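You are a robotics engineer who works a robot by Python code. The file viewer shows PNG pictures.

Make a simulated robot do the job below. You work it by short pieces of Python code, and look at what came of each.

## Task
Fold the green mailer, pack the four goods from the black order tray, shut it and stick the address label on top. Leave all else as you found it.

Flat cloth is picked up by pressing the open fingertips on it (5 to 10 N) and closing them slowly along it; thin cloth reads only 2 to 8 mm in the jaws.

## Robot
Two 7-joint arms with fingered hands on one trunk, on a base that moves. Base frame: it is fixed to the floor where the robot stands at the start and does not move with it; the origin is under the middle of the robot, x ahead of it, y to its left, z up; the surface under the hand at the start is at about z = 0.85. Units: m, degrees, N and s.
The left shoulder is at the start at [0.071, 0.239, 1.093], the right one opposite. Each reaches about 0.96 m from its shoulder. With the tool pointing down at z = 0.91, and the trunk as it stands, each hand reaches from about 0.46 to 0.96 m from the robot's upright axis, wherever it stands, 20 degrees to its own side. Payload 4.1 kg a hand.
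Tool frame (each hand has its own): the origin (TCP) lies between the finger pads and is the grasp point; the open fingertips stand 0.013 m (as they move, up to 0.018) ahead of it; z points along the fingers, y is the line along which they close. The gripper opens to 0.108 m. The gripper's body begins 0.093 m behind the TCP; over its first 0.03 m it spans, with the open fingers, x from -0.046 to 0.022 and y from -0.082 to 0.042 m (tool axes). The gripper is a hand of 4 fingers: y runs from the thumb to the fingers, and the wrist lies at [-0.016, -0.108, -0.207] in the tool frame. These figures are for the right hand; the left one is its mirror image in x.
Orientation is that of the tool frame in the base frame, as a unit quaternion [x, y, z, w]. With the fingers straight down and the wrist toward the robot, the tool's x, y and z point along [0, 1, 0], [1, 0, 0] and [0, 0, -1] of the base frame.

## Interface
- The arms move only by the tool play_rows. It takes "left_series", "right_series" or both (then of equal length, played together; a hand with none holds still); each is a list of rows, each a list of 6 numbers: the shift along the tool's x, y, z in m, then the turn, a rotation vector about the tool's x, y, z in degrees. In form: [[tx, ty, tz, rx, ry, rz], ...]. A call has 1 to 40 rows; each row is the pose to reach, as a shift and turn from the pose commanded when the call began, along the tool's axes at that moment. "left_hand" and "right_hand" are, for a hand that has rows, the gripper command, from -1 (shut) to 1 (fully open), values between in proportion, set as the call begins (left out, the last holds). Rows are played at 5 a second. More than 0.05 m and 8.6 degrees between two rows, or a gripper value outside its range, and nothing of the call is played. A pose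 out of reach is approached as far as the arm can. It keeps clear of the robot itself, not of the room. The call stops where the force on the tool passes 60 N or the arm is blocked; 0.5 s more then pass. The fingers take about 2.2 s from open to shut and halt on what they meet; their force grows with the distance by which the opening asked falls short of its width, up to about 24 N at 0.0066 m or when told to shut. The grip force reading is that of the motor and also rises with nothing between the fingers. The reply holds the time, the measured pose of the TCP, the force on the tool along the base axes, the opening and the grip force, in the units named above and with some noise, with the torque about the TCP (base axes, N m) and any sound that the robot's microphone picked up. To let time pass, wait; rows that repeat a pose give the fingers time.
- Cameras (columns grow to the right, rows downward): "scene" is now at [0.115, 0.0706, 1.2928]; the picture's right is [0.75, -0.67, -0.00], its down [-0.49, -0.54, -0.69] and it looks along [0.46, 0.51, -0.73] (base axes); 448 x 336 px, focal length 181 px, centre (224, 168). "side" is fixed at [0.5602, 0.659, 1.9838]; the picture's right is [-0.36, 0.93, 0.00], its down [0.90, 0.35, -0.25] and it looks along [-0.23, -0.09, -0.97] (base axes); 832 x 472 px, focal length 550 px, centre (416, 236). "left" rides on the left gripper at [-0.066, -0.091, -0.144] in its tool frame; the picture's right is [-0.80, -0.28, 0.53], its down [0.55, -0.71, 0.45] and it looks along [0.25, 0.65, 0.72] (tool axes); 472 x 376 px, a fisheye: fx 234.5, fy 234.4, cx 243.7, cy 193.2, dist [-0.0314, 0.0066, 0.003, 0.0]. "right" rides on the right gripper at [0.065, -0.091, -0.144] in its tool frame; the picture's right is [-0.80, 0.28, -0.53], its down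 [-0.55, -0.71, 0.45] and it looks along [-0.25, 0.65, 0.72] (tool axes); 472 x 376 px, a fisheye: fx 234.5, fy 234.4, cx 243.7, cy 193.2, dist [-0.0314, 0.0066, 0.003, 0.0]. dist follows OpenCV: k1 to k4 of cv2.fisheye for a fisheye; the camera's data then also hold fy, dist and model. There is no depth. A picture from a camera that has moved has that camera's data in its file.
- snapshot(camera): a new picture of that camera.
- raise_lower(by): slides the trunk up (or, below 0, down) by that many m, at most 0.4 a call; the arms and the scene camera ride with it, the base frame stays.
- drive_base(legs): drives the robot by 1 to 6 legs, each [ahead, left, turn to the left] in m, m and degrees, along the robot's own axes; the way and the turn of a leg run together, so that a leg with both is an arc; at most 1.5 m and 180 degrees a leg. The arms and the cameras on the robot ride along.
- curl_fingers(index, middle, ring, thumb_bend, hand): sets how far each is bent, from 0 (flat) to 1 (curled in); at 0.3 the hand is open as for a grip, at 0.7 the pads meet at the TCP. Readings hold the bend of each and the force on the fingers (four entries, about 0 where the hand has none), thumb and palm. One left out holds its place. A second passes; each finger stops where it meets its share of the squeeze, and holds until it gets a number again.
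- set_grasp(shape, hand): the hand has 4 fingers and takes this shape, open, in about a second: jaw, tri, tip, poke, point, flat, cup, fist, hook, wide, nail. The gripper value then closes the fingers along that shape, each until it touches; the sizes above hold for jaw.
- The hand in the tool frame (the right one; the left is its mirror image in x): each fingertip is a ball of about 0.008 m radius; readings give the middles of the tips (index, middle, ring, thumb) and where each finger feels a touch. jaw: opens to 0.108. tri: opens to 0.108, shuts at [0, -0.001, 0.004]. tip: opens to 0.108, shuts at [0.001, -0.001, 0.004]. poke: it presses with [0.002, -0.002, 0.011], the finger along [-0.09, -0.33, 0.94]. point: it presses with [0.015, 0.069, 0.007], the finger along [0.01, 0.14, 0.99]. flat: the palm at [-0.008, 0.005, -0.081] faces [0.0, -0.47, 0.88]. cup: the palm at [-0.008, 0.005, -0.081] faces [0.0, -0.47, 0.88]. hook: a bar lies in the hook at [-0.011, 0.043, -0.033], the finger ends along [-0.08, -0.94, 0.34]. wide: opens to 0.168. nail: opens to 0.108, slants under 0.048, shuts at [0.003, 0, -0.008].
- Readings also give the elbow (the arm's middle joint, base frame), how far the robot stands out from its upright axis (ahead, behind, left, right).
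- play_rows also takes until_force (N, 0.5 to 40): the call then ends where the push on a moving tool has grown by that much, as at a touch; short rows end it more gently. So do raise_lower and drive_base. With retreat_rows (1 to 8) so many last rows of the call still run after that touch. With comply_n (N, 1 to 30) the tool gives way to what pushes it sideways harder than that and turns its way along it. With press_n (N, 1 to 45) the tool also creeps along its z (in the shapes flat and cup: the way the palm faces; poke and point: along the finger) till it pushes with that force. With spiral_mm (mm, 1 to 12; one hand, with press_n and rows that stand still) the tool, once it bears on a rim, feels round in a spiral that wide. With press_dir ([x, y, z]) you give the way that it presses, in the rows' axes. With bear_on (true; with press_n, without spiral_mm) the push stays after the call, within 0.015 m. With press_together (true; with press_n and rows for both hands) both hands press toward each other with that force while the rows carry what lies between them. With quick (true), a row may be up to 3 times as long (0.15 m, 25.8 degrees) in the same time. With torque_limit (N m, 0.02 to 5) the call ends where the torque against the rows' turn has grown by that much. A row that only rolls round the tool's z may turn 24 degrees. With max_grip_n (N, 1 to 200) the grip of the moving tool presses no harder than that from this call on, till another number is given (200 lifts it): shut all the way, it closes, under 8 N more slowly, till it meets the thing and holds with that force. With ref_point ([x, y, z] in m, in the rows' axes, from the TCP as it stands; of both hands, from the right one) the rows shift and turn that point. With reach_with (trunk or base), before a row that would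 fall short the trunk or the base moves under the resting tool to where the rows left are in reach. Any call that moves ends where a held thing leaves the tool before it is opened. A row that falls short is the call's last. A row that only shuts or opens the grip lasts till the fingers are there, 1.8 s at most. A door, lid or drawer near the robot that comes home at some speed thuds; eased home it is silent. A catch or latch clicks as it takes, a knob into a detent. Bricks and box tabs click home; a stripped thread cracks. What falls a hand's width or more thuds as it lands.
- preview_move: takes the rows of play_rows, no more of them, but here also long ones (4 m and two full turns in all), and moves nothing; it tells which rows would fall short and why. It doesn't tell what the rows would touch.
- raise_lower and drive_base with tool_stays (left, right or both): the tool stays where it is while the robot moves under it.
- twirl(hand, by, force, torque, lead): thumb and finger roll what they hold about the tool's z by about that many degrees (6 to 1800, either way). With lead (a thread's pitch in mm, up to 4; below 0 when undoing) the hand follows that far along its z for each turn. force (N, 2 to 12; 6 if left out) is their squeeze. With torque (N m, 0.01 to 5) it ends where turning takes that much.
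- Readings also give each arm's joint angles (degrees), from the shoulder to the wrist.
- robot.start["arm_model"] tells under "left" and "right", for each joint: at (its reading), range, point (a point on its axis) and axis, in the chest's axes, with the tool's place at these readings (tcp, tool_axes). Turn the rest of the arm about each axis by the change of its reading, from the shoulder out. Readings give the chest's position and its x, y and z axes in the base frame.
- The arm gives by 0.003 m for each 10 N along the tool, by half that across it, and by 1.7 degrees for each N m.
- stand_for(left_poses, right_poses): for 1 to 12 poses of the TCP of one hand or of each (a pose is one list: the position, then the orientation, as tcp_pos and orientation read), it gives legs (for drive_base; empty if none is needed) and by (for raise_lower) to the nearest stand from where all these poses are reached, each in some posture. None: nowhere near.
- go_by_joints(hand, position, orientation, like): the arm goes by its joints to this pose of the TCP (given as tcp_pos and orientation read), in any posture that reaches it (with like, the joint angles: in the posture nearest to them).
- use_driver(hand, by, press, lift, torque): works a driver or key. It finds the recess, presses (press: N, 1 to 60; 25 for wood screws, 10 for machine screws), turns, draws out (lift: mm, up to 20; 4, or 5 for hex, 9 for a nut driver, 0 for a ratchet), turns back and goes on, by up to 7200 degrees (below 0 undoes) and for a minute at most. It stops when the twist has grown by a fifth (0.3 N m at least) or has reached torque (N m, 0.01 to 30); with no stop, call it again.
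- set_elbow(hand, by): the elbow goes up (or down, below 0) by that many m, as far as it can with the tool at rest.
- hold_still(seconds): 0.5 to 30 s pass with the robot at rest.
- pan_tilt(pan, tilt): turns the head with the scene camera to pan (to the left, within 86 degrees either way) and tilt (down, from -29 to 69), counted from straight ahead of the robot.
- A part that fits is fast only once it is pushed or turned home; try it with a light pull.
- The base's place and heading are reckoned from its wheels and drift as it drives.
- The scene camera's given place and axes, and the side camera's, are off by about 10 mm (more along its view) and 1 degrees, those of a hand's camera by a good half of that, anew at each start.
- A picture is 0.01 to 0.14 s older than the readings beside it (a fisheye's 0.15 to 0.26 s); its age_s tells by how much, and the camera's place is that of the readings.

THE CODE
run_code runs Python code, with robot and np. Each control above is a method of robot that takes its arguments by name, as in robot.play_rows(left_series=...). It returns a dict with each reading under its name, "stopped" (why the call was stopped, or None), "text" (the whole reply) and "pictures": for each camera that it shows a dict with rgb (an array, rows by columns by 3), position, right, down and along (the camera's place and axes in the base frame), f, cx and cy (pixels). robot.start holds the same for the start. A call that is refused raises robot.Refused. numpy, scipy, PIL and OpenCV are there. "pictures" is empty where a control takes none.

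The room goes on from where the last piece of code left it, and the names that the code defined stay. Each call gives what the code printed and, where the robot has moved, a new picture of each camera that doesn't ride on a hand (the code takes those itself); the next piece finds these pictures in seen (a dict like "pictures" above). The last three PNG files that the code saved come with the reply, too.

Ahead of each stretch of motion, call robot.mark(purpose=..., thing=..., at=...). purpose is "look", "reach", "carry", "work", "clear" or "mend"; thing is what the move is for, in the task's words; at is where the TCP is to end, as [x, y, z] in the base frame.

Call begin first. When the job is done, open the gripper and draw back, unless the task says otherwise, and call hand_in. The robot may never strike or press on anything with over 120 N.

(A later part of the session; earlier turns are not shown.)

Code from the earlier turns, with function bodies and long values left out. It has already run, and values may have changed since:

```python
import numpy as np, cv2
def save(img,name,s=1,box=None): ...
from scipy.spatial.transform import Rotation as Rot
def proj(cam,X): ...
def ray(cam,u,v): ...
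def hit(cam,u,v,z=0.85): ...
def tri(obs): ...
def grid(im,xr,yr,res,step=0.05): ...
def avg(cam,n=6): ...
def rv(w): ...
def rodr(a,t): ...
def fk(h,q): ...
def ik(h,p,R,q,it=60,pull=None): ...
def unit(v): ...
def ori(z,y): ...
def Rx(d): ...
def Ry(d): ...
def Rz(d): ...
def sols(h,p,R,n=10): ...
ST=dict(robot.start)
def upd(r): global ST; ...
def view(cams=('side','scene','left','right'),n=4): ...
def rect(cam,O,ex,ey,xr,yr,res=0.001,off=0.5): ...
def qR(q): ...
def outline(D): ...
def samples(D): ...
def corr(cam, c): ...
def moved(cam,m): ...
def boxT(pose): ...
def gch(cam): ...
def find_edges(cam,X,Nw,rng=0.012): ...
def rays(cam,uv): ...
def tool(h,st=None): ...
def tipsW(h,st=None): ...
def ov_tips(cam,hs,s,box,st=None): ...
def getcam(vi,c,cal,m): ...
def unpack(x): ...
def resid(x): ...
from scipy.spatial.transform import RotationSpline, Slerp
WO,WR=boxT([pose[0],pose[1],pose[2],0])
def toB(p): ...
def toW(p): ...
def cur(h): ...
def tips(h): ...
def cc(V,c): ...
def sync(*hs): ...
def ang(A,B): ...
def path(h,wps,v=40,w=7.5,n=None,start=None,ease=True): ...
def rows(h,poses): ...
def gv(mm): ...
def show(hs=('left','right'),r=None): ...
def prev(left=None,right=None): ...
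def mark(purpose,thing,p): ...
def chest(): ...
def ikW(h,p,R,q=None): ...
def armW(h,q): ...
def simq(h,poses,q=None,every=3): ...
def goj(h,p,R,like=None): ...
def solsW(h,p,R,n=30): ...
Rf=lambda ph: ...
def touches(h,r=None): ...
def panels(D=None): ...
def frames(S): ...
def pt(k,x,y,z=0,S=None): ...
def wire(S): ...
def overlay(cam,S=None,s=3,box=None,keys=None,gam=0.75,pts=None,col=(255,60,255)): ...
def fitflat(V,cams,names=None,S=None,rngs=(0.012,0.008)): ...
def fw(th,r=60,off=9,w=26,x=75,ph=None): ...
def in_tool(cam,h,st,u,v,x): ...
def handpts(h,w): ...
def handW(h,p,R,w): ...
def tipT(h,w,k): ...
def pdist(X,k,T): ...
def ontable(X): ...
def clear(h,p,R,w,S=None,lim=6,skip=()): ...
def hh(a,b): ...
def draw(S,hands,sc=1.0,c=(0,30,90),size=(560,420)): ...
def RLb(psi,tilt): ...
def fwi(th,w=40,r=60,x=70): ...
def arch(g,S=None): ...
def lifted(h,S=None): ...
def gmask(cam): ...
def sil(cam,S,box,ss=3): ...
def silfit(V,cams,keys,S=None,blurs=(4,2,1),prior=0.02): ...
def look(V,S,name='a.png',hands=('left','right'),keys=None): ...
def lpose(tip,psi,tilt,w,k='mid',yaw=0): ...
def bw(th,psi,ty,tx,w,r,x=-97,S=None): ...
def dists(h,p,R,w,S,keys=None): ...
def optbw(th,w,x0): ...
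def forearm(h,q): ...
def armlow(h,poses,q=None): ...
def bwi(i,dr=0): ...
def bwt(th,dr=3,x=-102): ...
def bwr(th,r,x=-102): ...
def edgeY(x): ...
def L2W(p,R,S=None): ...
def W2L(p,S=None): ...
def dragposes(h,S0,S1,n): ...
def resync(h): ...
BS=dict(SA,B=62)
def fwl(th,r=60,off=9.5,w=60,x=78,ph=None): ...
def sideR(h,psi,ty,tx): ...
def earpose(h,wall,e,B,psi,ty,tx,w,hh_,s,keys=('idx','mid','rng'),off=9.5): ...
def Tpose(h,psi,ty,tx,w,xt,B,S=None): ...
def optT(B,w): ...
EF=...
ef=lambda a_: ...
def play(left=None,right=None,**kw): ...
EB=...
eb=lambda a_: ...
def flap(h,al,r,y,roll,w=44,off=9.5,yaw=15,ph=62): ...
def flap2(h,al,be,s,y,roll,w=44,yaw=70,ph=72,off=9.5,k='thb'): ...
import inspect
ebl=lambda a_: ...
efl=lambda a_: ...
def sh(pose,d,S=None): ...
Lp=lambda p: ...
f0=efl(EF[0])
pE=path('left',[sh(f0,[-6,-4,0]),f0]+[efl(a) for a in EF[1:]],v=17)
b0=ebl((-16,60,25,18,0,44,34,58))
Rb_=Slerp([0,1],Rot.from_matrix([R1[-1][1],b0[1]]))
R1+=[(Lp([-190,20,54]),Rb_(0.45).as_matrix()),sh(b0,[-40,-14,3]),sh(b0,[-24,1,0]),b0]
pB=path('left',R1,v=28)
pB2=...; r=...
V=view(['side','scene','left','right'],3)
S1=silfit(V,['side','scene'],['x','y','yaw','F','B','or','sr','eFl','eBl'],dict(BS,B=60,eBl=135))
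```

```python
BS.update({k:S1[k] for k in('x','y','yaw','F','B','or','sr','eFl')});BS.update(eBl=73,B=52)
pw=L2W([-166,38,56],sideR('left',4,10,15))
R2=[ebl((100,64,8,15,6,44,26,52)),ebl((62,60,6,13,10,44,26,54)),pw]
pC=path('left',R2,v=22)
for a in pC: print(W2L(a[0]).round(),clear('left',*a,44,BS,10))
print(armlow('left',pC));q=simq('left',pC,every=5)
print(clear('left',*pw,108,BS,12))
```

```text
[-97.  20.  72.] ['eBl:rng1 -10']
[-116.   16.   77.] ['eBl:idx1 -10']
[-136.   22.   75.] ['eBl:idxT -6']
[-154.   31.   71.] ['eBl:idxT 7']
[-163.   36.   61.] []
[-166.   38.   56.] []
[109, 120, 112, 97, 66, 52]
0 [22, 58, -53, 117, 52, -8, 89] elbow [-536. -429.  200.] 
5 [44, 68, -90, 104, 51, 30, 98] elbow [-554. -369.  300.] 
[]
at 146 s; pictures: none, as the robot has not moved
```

```python
mark('reach','front and back wall of the green mailer',pw[0])
r=play(left=pC)
if not r['stopped']:
    r=upd(robot.set_grasp(shape='wide',hand='left'));show(('left',),r)
p,R=cur('left');print(((tips('left')-p)@R).round(1))
print([k for k in ST if k.startswith('left')],ST['left_finger bends'] if 'left_finger bends' in ST else None)
V=view(['side','scene','left','right'],4)
S1=silfit(V,['side','scene'],['x','y','yaw','F','B','or','sr','eFl','eBl','eBr'],dict(BS))
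look(V,S1)
```

```text
| time: 147.3
  | right_touch: [[0.0133, 0.0404, 0.0134], [-0.0104, 0.0396, 0.0125], -, [-0.0014, -0.045, 0.0128]]
  | left joints allow a turn about the tool's z of: [110.0, -60.0]
left p [-185.8  -70.6   56.2] dcmd [ 0.  -1.4  0.2] 0.3 F [ 0.3 -0.2  0.7] w 43.6 ff [0.1, 0.0, 0.0, 0.0, 0.0, 0.0] q [41, 68, -86, 105, 48, 28, 100]
   tips [[-177.5, -41.4, 61.3], [-180.2, -42.2, 41.9], [-186.5, -42.7, 25.1], [-187.3, -100.1, 56.8]]
  | time: 148.2
  | right_touch: [-, [-0.0095, 0.0396, 0.0133], -, [-0.0003, -0.0444, 0.0121]]
left p [-185.8  -69.8   55.4] dcmd [-0.1  0.8 -0.8] 0.2 F [-0.7 -0.6 -0.3] w 156.4 ff [0.1, 0.0, 0.1, 0.0, 0.0, 0.1] q [41, 68, -86, 104, 48, 28, 100]
   tips [[-193.0, 22.8, 56.0], [-193.2, 18.2, 37.9], [-198.9, 16.4, 20.7], [-209.8, -156.5, 57.3]]
[[ -8.4  90.6 -19.1]
 [  9.9  88.1 -16. ]
 [ 27.9  87.7 -18.8]
 [ 10.4 -88.4 -12.6]]
['left_tcp_pos', 'left_orientation', 'left_force', 'left_moment', 'left_grip_width', 'left_finger_force', 'left_shape', 'left_bend', 'left_finger forces', 'left_fingertips', 'left_joint angles', 'left_elbow', "left joints allow a turn about the tool's z of", 'left_touch', 'left_mean force', 'left_still pressing with'] None
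{'x': -15.9, 'y': -82.7, 'yaw': 8.4, 'F': 54.7, 'B': 53.3, 'or': 38.6, 'sr': 10.2, 'eFl': 69.6, 'eBl': 71.4, 'eBr': 80.6}
at 148 s; pictures: scene, side, a.png, ha.png
```

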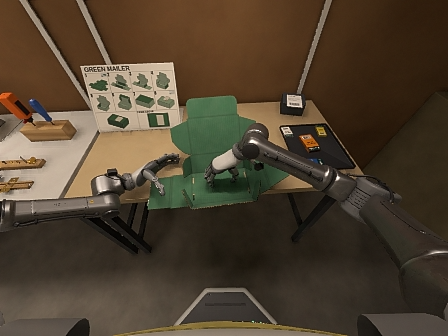

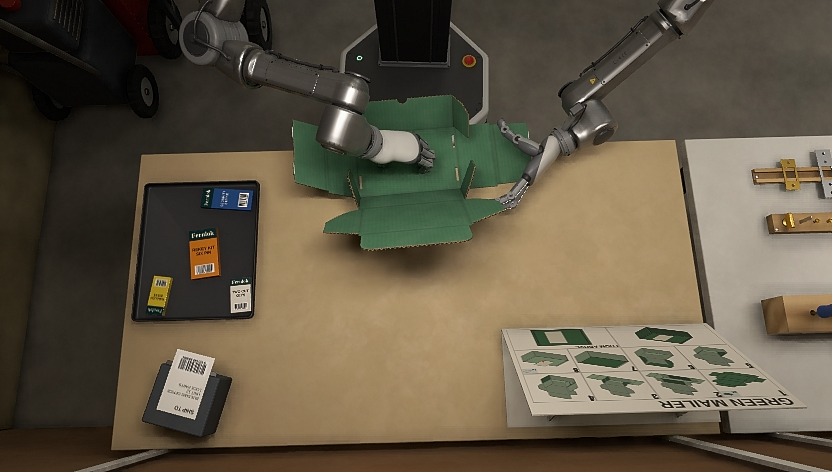

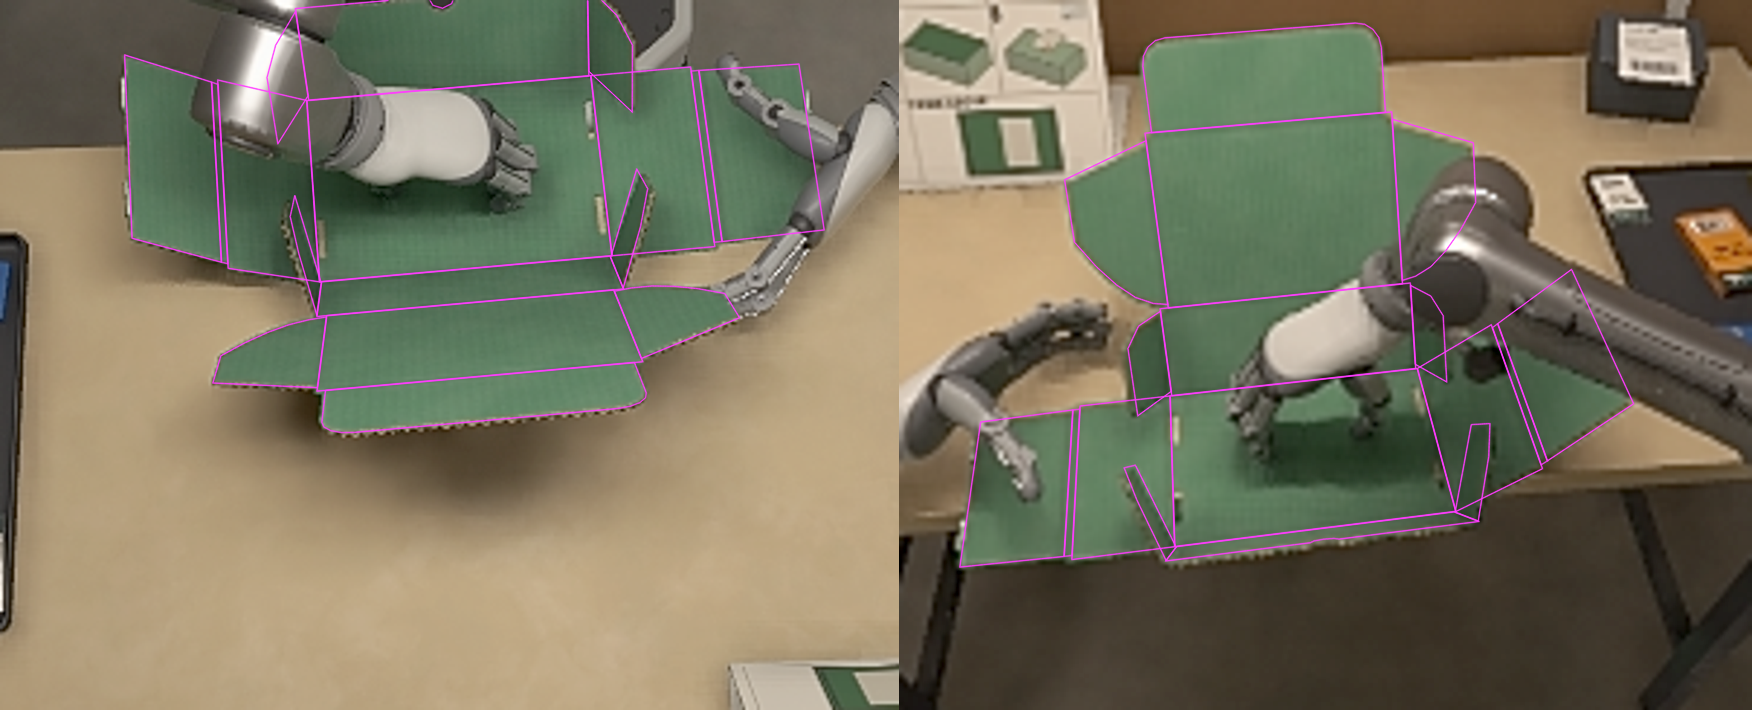

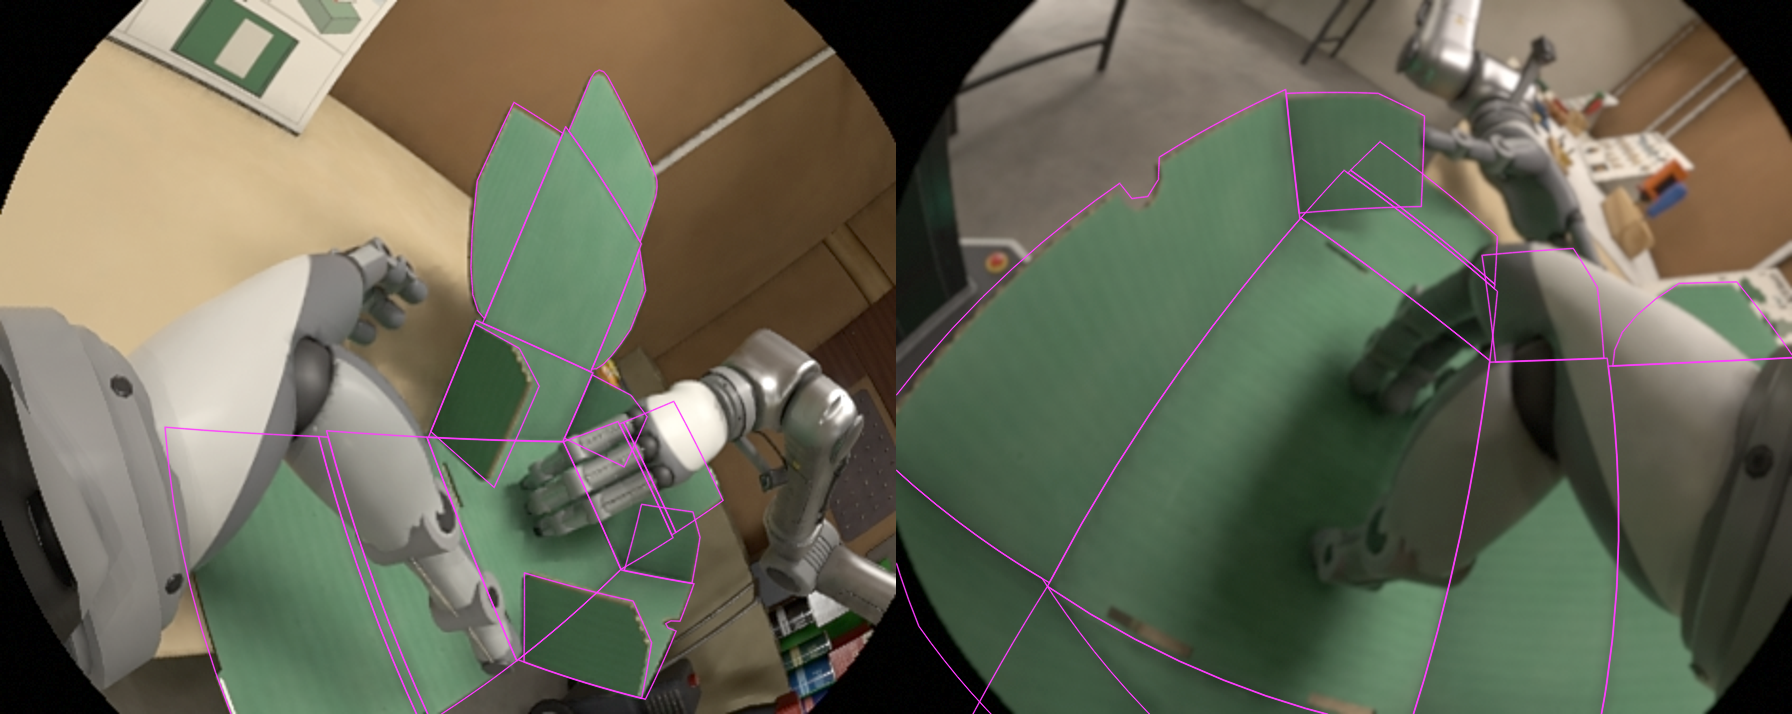

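```python
BS.update({k:S1[k] for k in('x','y','yaw','F','B','or','sr','eFl','eBl')})
r=robot.snapshot(camera='side');print([k for k in r.keys()]);print(r['text'][:1500])
p,R=cur('left');ims=[]
for c in('side','scene'):
  for xo in(10,-8):
    O=toB(p+R[:,0]*xo);im=rect(cc(V,c),O,WR@R[:,1],WR@R[:,2],(-0.125,0.125),(-0.13,0.03),0.0003)
    im=np.clip(255*(im/255.)**0.75,0,255).astype(np.uint8);ims.append(grid(im,(-0.125,0.125),(-0.13,0.03),0.0003,0.02))
save(np.vstack([np.hstack(ims[:2]),np.hstack(ims[2:])]),'d.png');print(ST['left_bend'])
```

```text
['stopped', 'text', 'taken', 'pictures']
taken
[0.13, 0.16, 0.14, 0.0]
at 148 s; pictures: d.png
```

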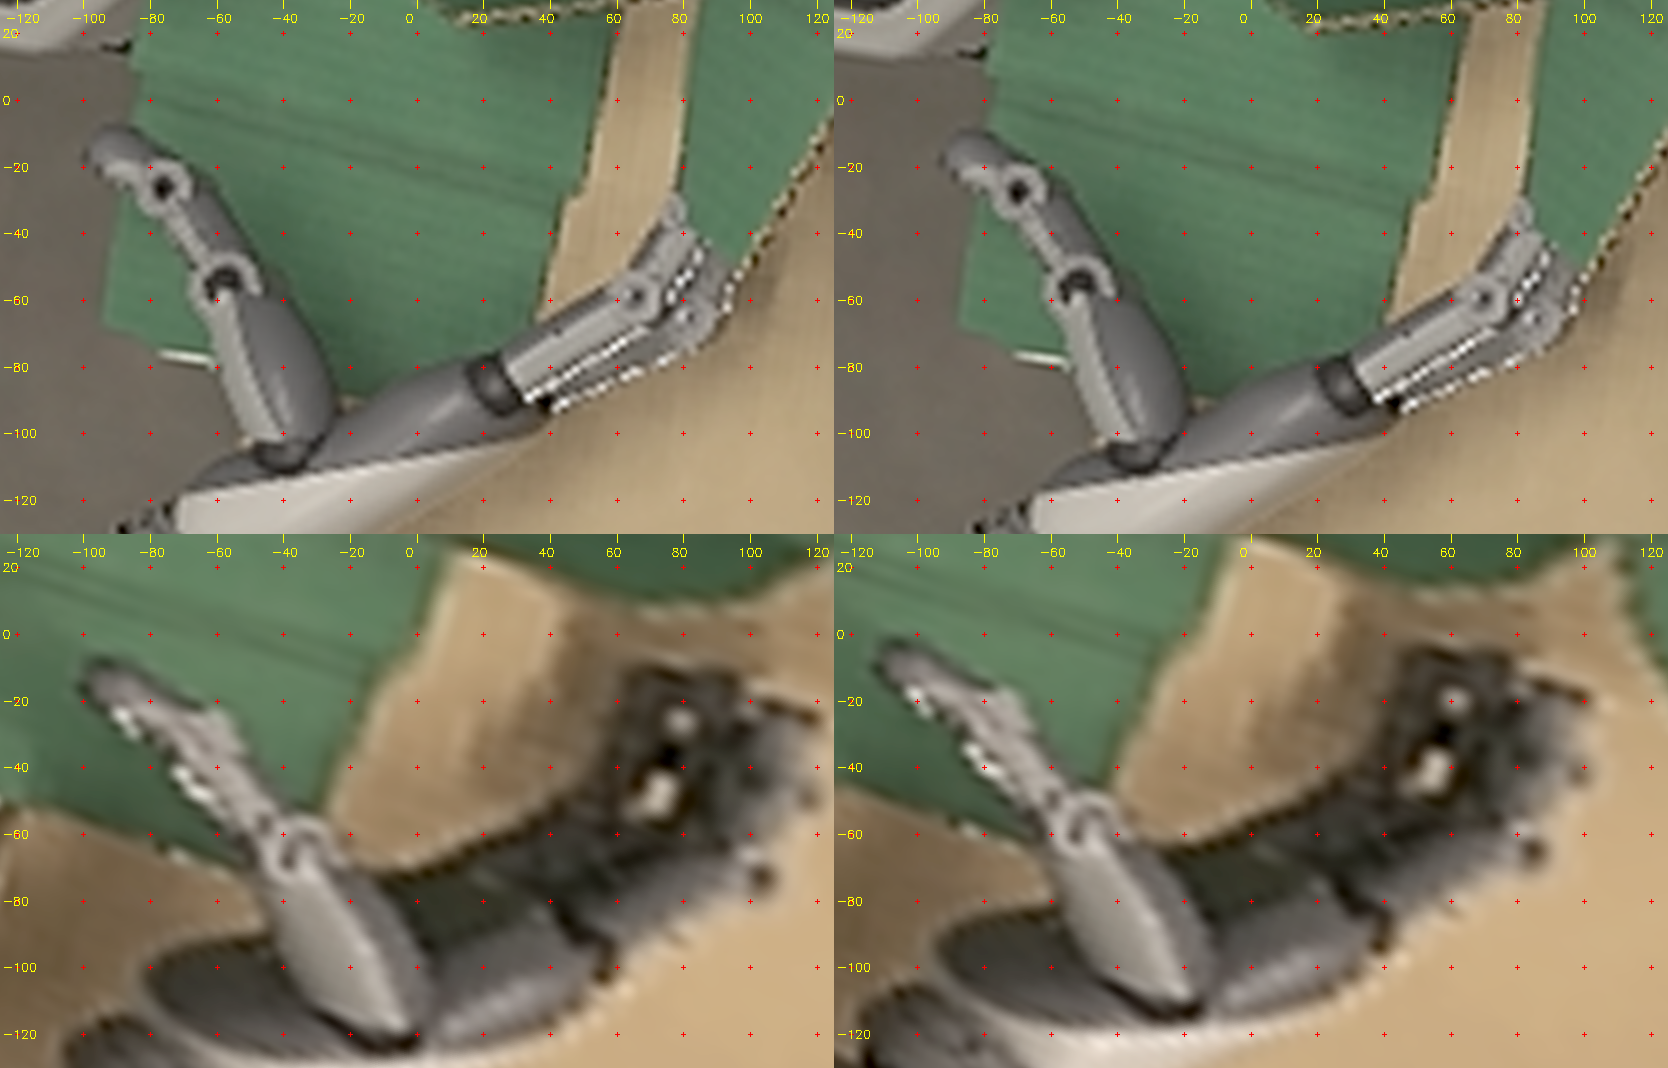

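```python
from scipy.optimize import least_squares
_handpts=handpts
def handpts(h,w):
    if w<=108: return _handpts(h,w)
    f=(w-100)/68.;L=lambda a,b,c=0:np.array(a,float)+f*(np.array(b,float)-a)+np.array([0,0,c*4*f*(1-f)])
    ch={'idx':[((13,27,-85),11),(L((10,49,-38),(10,67,-59),2),10),(L((9,55,-12),(9,80,-37),3),9),(L((8.6,58,4),(8.5,92,-21),3.5),8)],
        'mid':[((-11,35,-86),11),(L((-10,66,-41),(-10,79,-66),2),10),(L((-10,66,-13),(-10,94,-41),3),9),(L((-10,58,4),(-10,92,-20),3),8)],
        'rng':[((-37,28,-88),11),(L((-32,49,-41),(-32,68,-62),2),10),(L((-29,55,-15),(-29,82,-40),3),9),(L((-27.5,58,0),(-28,92,-23),3),8)],
        'thb':[(L((3,-28,-95),(3,-38,-100)),16),(L((-2,-46,-54),(-5,-57,-54)),12),(L((-5,-54,-18),(-8,-76,-26),1),9),(L((-6.2,-58,2.6),(-10.7,-91.7,-15.3),2.5),8)]}
    for i,x in enumerate((6,-13,-32)): ch['palm%d'%i]=[((x,20,-92),17),((x,-15,-114),19),((-16+(x+13)*.6,-48,-138),24)]
    ch['wrist']=[((-16,-68,-154),38),((-16,-108,-207),48)]
    ch['cam']=[((20,-75,-163),8),((70,-98,-155),8)];ch['cam2']=[((68,-96,-150),20),((70,-100,-156),20)]
    B=[];N=[]
    for k,c in ch.items():
        for j,((a,ra),(b,rb)) in enumerate(zip(c,c[1:])):
            a=np.array(a,float);b=np.array(b,float);n=max(2,int(np.linalg.norm(b-a)/(3 if j==2 else 7)))
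            for t in np.linspace(0,1,n+1)[(1 if j else 0):]: B.append([*(a+t*(b-a)),ra+t*(rb-ra)]);N.append(k+str(j) if not(k in('idx','mid','rng','thb') and j==2 and t==1) else k+'T')
    B=np.array(B)
    if h=='left': B[:,0]*=-1
    return B,N
def vpose(I,tx_,tz,ty,w=168,S=None):
    I=np.array(I,float);a=tipT('left',w,'idx');b=tipT('left',w,'thb')
    s=least_squares(lambda x:(I+sideR('left',x[0],ty,x[1])@(b-a))[[0,2]]-[tx_,tz],[0,0]).x;R=sideR('left',s[0],ty,s[1])
    return L2W(I-R@a,R,S)
def wallang(h,p,R,w,k,S=None,lo=30,hi=125):
    """least angle of wall k at which it is free of the hand (the hand pushes from outside)"""
    S=dict(S or BS);X,r,N=handW(h,p,R,w);last=None
    for a in np.arange(hi,lo,-0.5):
        S[k]=a;d=pdist(X,k,frames(S))-r-0.4
        if d.min()<0: return a,N[d.argmin()]
    return None
P1=vpose([-103,133,56],-152,38,12);P15=vpose([-104,110,56],-146,24,13);P2=vpose([-106,88,52],-132,12,14);P3=vpose([-107,87,51],-109,12,14);P4=vpose([-107,89,51],-110,33,12)
for P in(P1,P15,P2,P3,P4):
    X,r_,N=handW('left',*P,168);print(W2L(P[0]).round(),'thb',W2L(X[N.index('thbT')]).round(),wallang('left',*P,168,'B',hi=100),wallang('left',*P,168,'F',hi=100),clear('left',*P,168,dict(BS,B=(wallang('left',*P,168,'B',hi=100) or [53])[0]),10),hh((*P,168),(*cur('right'),64)))
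pV=path('left',[P1,P15,P2,P3,P4],v=18,w=5);print(len(pV),armlow('left',pV));q=simq('left',pV,every=5)
save(draw(dict(BS,B=85,F=75),[('left',*P4,168),('right',*cur('right'),64)],1.3,(-100,-80,60)),'d.png')
```

```text
[-110.   39.   44.] thb [-152.  -44.   38.] (np.float64(52.0), 'idx2') None ['B:idx2 -0', 'L:idx2 3', 'eBl:idx2 0', 'wl:idx2 0'] thb1-mid0 98
[-108.   17.   37.] thb [-146.  -67.   24.] (np.float64(68.5), 'idx2') None ['B:idx2 0', 'L:idx2 9', 'eBl:idx2 0'] idxT-rng0 85
[-101.   -4.   28.] thb [-132.  -91.   12.] (np.float64(88.5), 'idx2') None ['B:idx2 0', 'eBl:idx2 0', 'ol:palm20 6', 'sl:palm20 5', 'il:palm20 5', 'table:palm20 6'] idxT-rng0 71
[-90.  -3.  28.] thb [-109.  -94.   12.] (np.float64(90.5), 'idx2') (np.float64(88.0), 'thb1') ['base:thb2 10', 'F:thb2 -4', 'B:idx2 0', 'eFl:thb2 -4', 'eBl:idx2 0', 'ol:palm20 3', 'sl:palm20 3', 'il:palm20 3', 'table:palm20 4'] idxT-rng0 72
[-91.  -4.  39.] thb [-110.  -95.   33.] (np.float64(88.0), 'idx2') (np.float64(85.0), 'thb2') ['F:thbT -7', 'B:idx2 0', 'eFl:thbT -8', 'eBl:idx2 0', 'ol:rng1 8', 'sl:palm20 8', 'il:palm20 9', 'table:rngT 8'] idxT-rng0 73
11 [49, 47, 45, 42, 57, 76, 95, 106, 113, 115, 117]
0 [41, 67, -85, 104, 48, 27, 99] elbow [-553. -375.  287.] 
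5 [21, 58, -61, 111, 52, 10, 73] elbow [-533. -432.  194.] 
10 [1, 39, -33, 119, 47, -15, 68] elbow [-457. -533.   86.]
at 148 s; pictures: d.png
```

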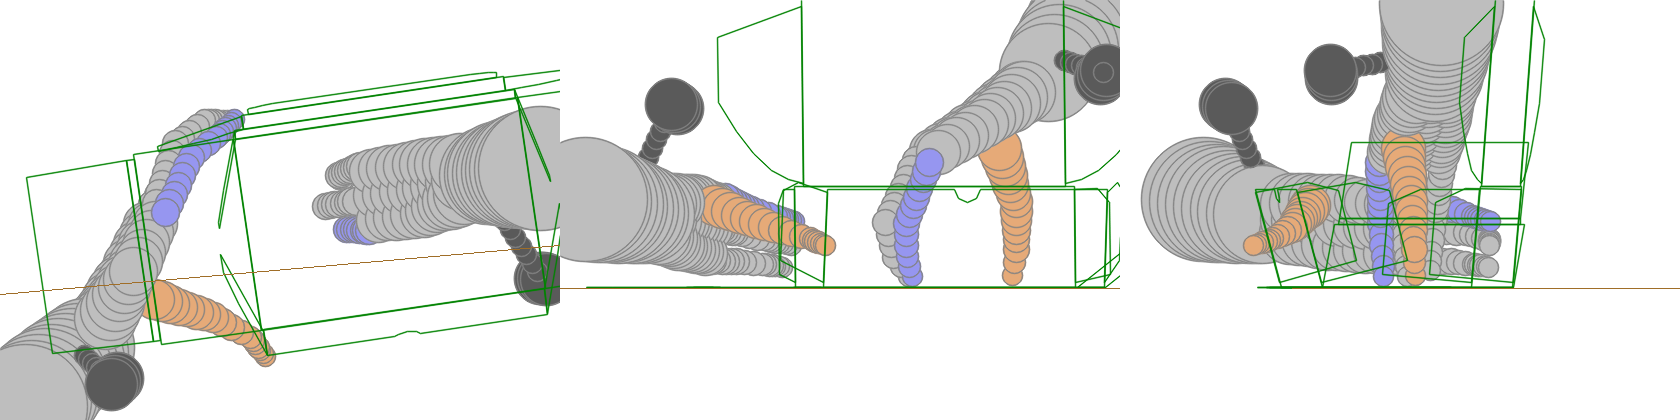

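```python
P1=vpose([-104,128,51],-152,34,13);P15=vpose([-105,108,52],-148,24,14);P2=vpose([-106,90,52],-134,14,15);P3=vpose([-106,88.5,51],-116,13,15);P4=vpose([-106,93,50],-113,30,13)
pV=path('left',[P1,P15,P2,P3],v=14,w=4)
for P in pV+[P4]:
    X,r_,N=handW('left',*P,168);wb=wallang('left',*P,168,'B',hi=100);print(W2L(P[0]).round(),'idx',W2L(X[N.index('idxT')]).round(),'thb',W2L(X[N.index('thbT')]).round(),wb,wallang('left',*P,168,'F',hi=100),clear('left',*P,168,dict(BS,B=max(53,(wb or [53])[0])),8,skip=('B','sl','il')))
print(armlow('left',pV));prev(left=pV)
```

```text
[-159.   37.   55.] idx [-154.  132.   56.] thb [-199.  -48.   57.] None None []
[-147.   37.   52.] idx [-142.  132.   55.] thb [-187.  -47.   53.] None None []
[-135.   37.   49.] idx [-129.  131.   54.] thb [-175.  -48.   48.] None None []
[-123.   36.   45.] idx [-117.  130.   53.] thb [-164.  -49.   43.] (np.float64(46.0), 'idxT') None ['eBl:idxT 7']
[-112.   34.   40.] idx [-105.  128.   51.] thb [-153.  -50.   35.] (np.float64(52.5), 'idx2') None ['L:idx2 5', 'eBl:idx2 1', 'wl:idx2 5']
[-110.   24.   36.] idx [-104.  118.   52.] thb [-149.  -60.   28.] (np.float64(60.5), 'idx2') None ['eBl:idx2 0']
[-109.   12.   34.] idx [-106.  105.   52.] thb [-146.  -73.   23.] (np.float64(70.5), 'idx2') None ['eBl:idx2 -0']
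[-105.    1.   30.] idx [-106.   93.   51.] thb [-139.  -85.   16.] (np.float64(82.5), 'idx2') None ['eBl:idx2 0']
[-99.  -2.  29.] idx [-106.   89.   52.] thb [-128.  -90.   14.] (np.float64(87.5), 'idx2') None ['eBl:idx2 0', 'ol:palm20 7', 'table:palm20 8']
[-95.  -3.  28.] idx [-106.   89.   51.] thb [-120.  -92.   13.] (np.float64(89.0), 'idx2') None ['F:thb2 4', 'eFl:thb2 4', 'eBl:idx2 0', 'ol:palm20 6', 'table:palm20 7']
[-93.  -3.  28.] idx [-106.   88.   51.] thb [-116.  -92.   13.] (np.float64(89.5), 'idx2') (np.float64(52.0), 'thb2') ['F:thb2 1', 'eFl:thb2 1', 'eBl:idx2 0', 'ol:palm20 5', 'table:palm20 7']
[-92.   0.  37.] idx [-106.   93.   50.] thb [-113.  -91.   30.] (np.float64(84.0), 'idx2') (np.float64(82.5), 'thb2') ['F:thbT -4', 'eFl:thbT -6', 'eBl:idx2 0', 'ol:rng1 8', 'table:rngT 7']
[50, 49, 49, 48, 47, 57, 71, 87, 98, 105, 107]
every row is in reach
left fingertips at the last pose, as now bent (base frame): [[0.174, 0.602, 0.904], [0.175, 0.606, 0.885], [0.173, 0.614, 0.869], [0.01, 0.533, 0.866]]
at 148 s; pictures: scene, side
```

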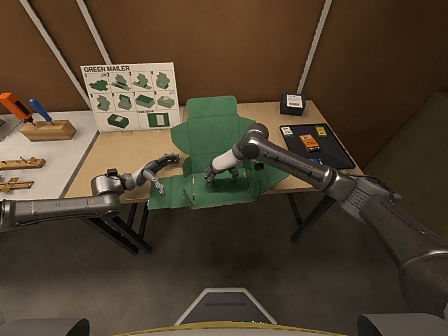

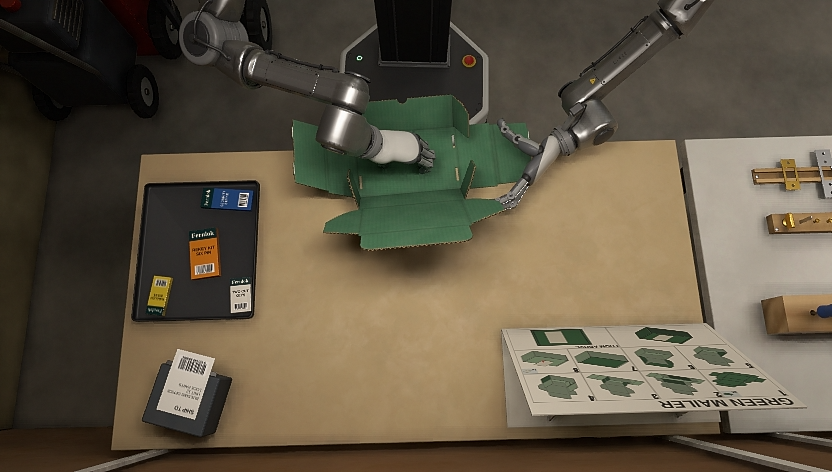

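```python
mark('work','raise the back and front wall of the green mailer',P3[0])
r=play(left=pV)
p,R=cur('left');print(((tips('left')-p)@R).round(1),W2L(tips('left')).round(1),[None if t is None else W2L(t).round(1) for t in touches('left') or []])
V=view(['side','scene','left','right'],4)
S1=silfit(V,['side','scene'],['x','y','yaw','F','B','or','sr'],dict(BS,B=88,eBr=78))
look(V,S1);show(('right',))
```

```text
| time: 151.1
  | left_touch: [[-0.0112, 0.0829, -0.0259], -, -, [0.0067, -0.0837, -0.0112]]
  | right_touch: [[0.0123, 0.0417, 0.0128], [-0.0108, 0.0392, 0.0126], -, [0.0002, -0.0452, 0.0126]]
  | left joints allow a turn about the tool's z of: [360.0, -140.0]
left p [-106.3  -98.5   27.3] dcmd [ 1.4  0.3 -1. ] 0.5 F [-2.1  0.   0.9] w 167.8 ff [1.1, 0.0, 0.1, 0.0, 1.1, 0.0] q [4, 43, -40, 116, 41, -7, 69]
   tips [[-128.9, -10.9, 50.5], [-134.7, -8.2, 31.6], [-143.1, -7.6, 15.1], [-117.4, -189.1, 13.0]]
[[ -9.7  91.  -18.8]
 [ 10.2  92.3 -19.1]
 [ 28.3  91.9 -22.8]
 [ 10.1 -90.4 -16.2]] [[-101.3   87.5   50.5]
 [-106.6   91.1   31.6]
 [-114.9   92.8   15.1]
 [-116.   -90.5   13. ]] [array([-108.3,   79.6,   53. ]), None, None, array([-109.9,  -84.4,   15.6])]
{'x': -16.0, 'y': -82.0, 'yaw': 8.3, 'F': 54.0, 'B': 89.3, 'or': 37.9, 'sr': 10.4}
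right p [ -6.4 -78.3  12.8] dcmd [-2.2 -0.   3.8] 0.2 F [ 0.1 -0.1 14.6] w 64.2 ff [4.6, 6.8, 0.0, 0.1, 3.6, 0.0] q [45, 31, -51, 106, 74, -71, -30]
   tips [[-44.7, -93.4, 9.0], [-45.9, -74.3, 8.7], [-50.5, -56.6, 13.5], [32.3, -67.6, 10.1]]
at 151 s; pictures: scene, side, a.png, ha.png
```

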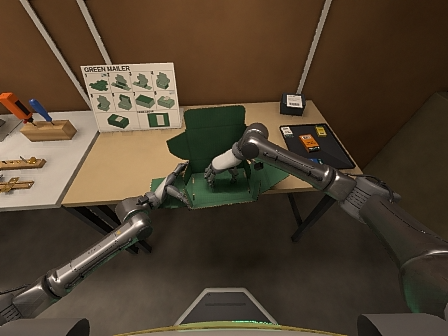

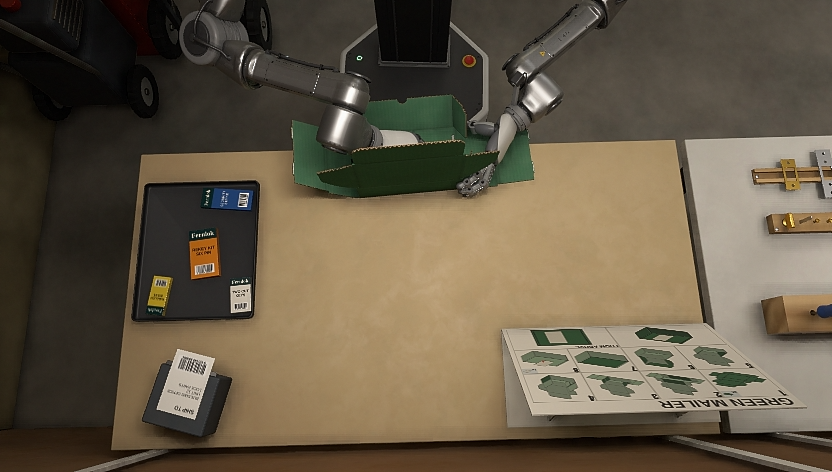

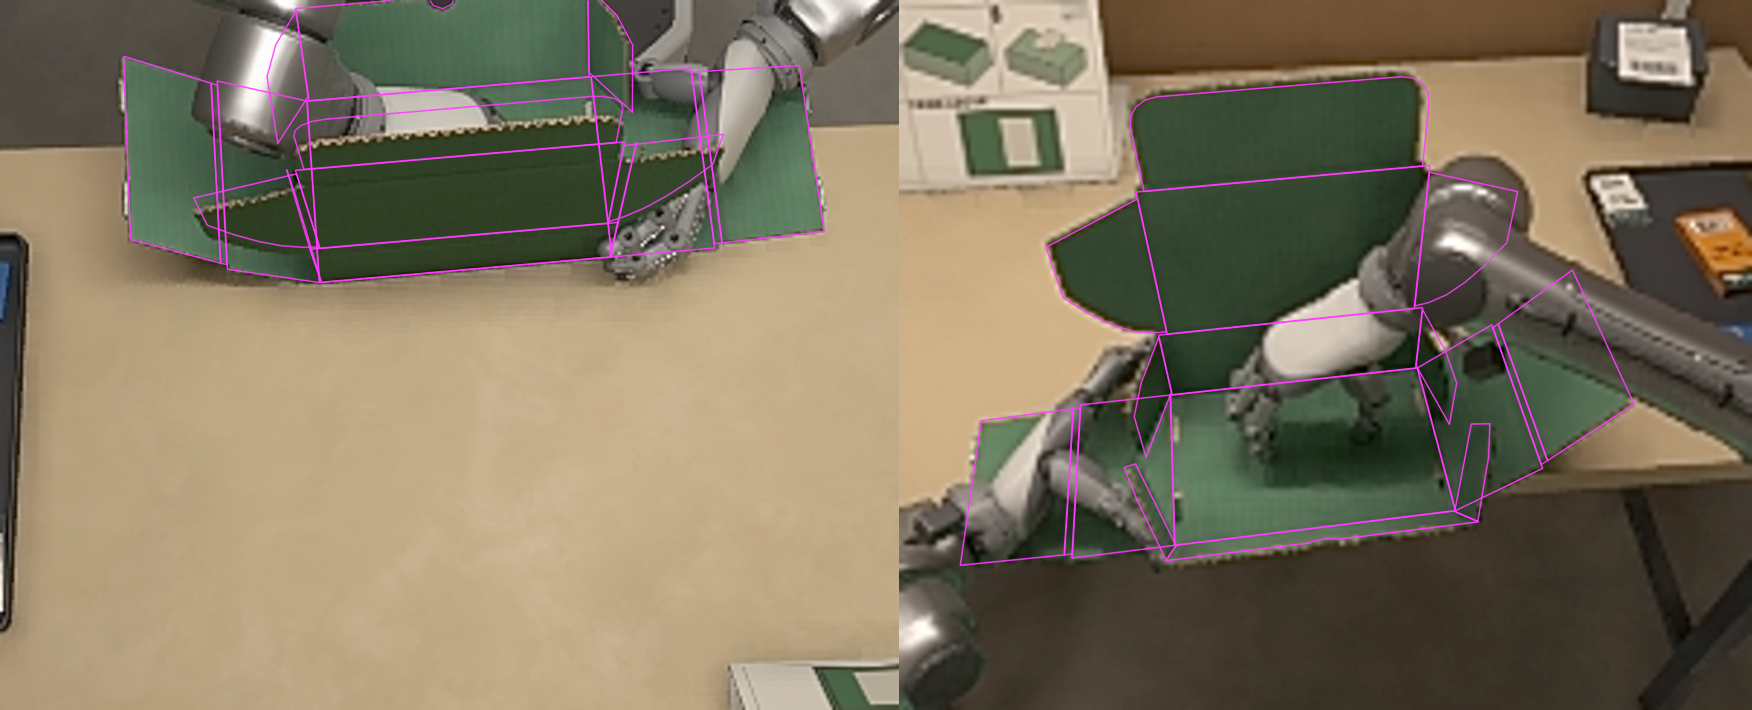

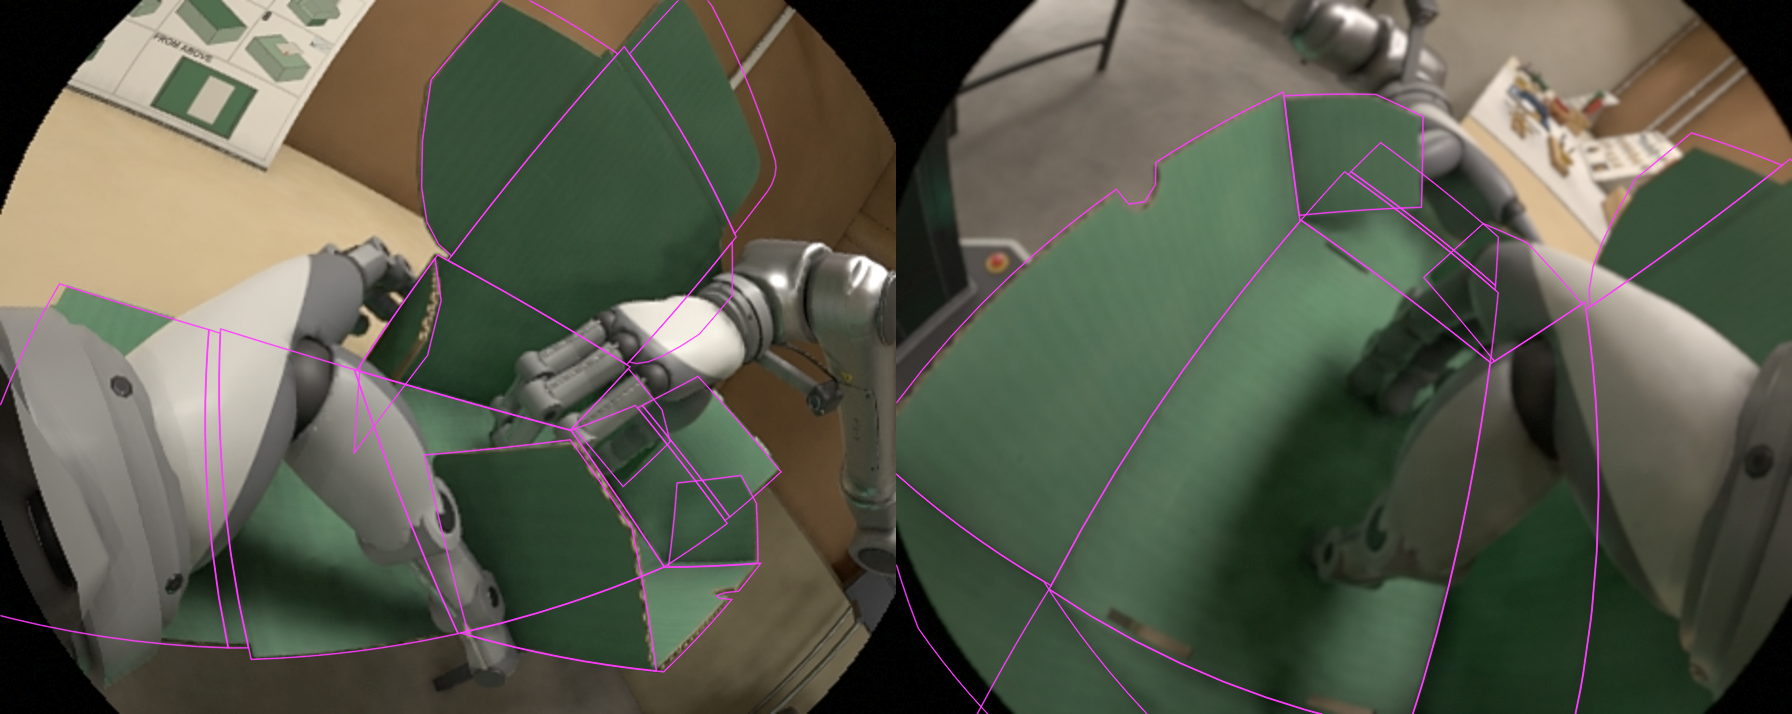

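```python
src=inspect.getsource(handpts).replace("(8.5,92,-21),3.5","(9.4,91.5,-18.8),2.5").replace("(9,80,-37),3),9)","(9,82,-36),3),8)").replace("(-10.7,-91.7,-15.3)","(-10.2,-91.2,-16)").replace("(-10,92,-20),3","(-10,92.3,-19.1),3")
open('/tmp/hp.py','w').write(src);exec(compile(src,'/tmp/hp.py','exec'))
BS.update(B=85.5,eBr=82)
P4=vpose([-103,88,56],-113,32,12);P5=vpose([-104,87,62],-112.5,58,9);P6=vpose([-103,84.3,62],-112,58,9,153)
for P,w in((P4,168),(P5,168),(P6,153)):
    X,r_,N=handW('left',*P,w);wb=wallang('left',*P,w,'B',hi=100);print(W2L(P[0]).round(1),[W2L(X[N.index(k+'T')]).round().tolist() for k in('idx','mid','rng','thb')],wb,wallang('left',*P,w,'F',hi=100))
mark('work','raise the front wall of the green mailer',P6[0])
r=play(left=path('left',[P4,P5],v=9,w=3.5))
print(W2L(tips('left')).round(1),[None if t is None else W2L(t).round(1) for t in touches('left') or []])
V=view(['side','scene','left','right'],3)
S1=silfit(V,['side','scene'],['F','or','sr'],dict(BS,F=78,B=86))
look(V,S1)
```

```text
[-90.9  -3.8  40.7] [[-103.0, 88.0, 56.0], [-107.0, 89.0, 37.0], [-115.0, 90.0, 20.0], [-113.0, -94.0, 32.0]] (np.float64(89.0), 'idx2') (np.float64(78.0), 'thb2')
[-91.   -5.9  57.8] [[-104.0, 87.0, 62.0], [-107.0, 86.0, 43.0], [-114.0, 85.0, 26.0], [-112.0, -97.0, 58.0]] (np.float64(89.5), 'idx2') (np.float64(81.0), 'thb2')
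[-96.5  -0.8  58.4] [[-103.0, 84.0, 62.0], [-106.0, 83.0, 43.0], [-113.0, 82.0, 26.0], [-112.0, -84.0, 58.0]] (np.float64(91.5), 'idx2') (np.float64(90.0), 'thb2')
  | time: 152.5
  | left_touch: [[-0.0092, 0.0838, -0.0218], [0.0103, 0.084, -0.018], -, [0.0084, -0.0851, -0.0121]]
  | right_touch: [[0.0122, 0.0418, 0.0117], [-0.0112, 0.0378, 0.0118], -, [-0.0005, -0.0445, 0.0124]]
  | left joints allow a turn about the tool's z of: [360.0, -180.0]
left p [-105.3 -103.1   58.8] dcmd [-0.3 -1.2  1. ] 0.5 F [-3.5  0.8 -3.5] w 167.5 ff [0.9, 0.3, 0.0, 0.1, 3.0, 0.0] q [2, 42, -35, 121, 45, -14, 78]
   tips [[-132.1, -12.3, 63.5], [-134.9, -14.1, 44.4], [-141.2, -16.6, 27.2], [-114.5, -196.3, 57.3]]
[[-104.7   86.6   63.5]
 [-107.7   85.2   44.4]
 [-114.3   83.7   27.2]
 [-114.1  -97.9   57.3]] [array([-107.6,   78.3,   64.6]), array([-107. ,   76.9,   44.8]), None, array([-108.7,  -91.7,   59.3])]
{'F': 75.4, 'or': 35.8, 'sr': 10.2}
at 153 s; pictures: scene, side, a.png, ha.png
```

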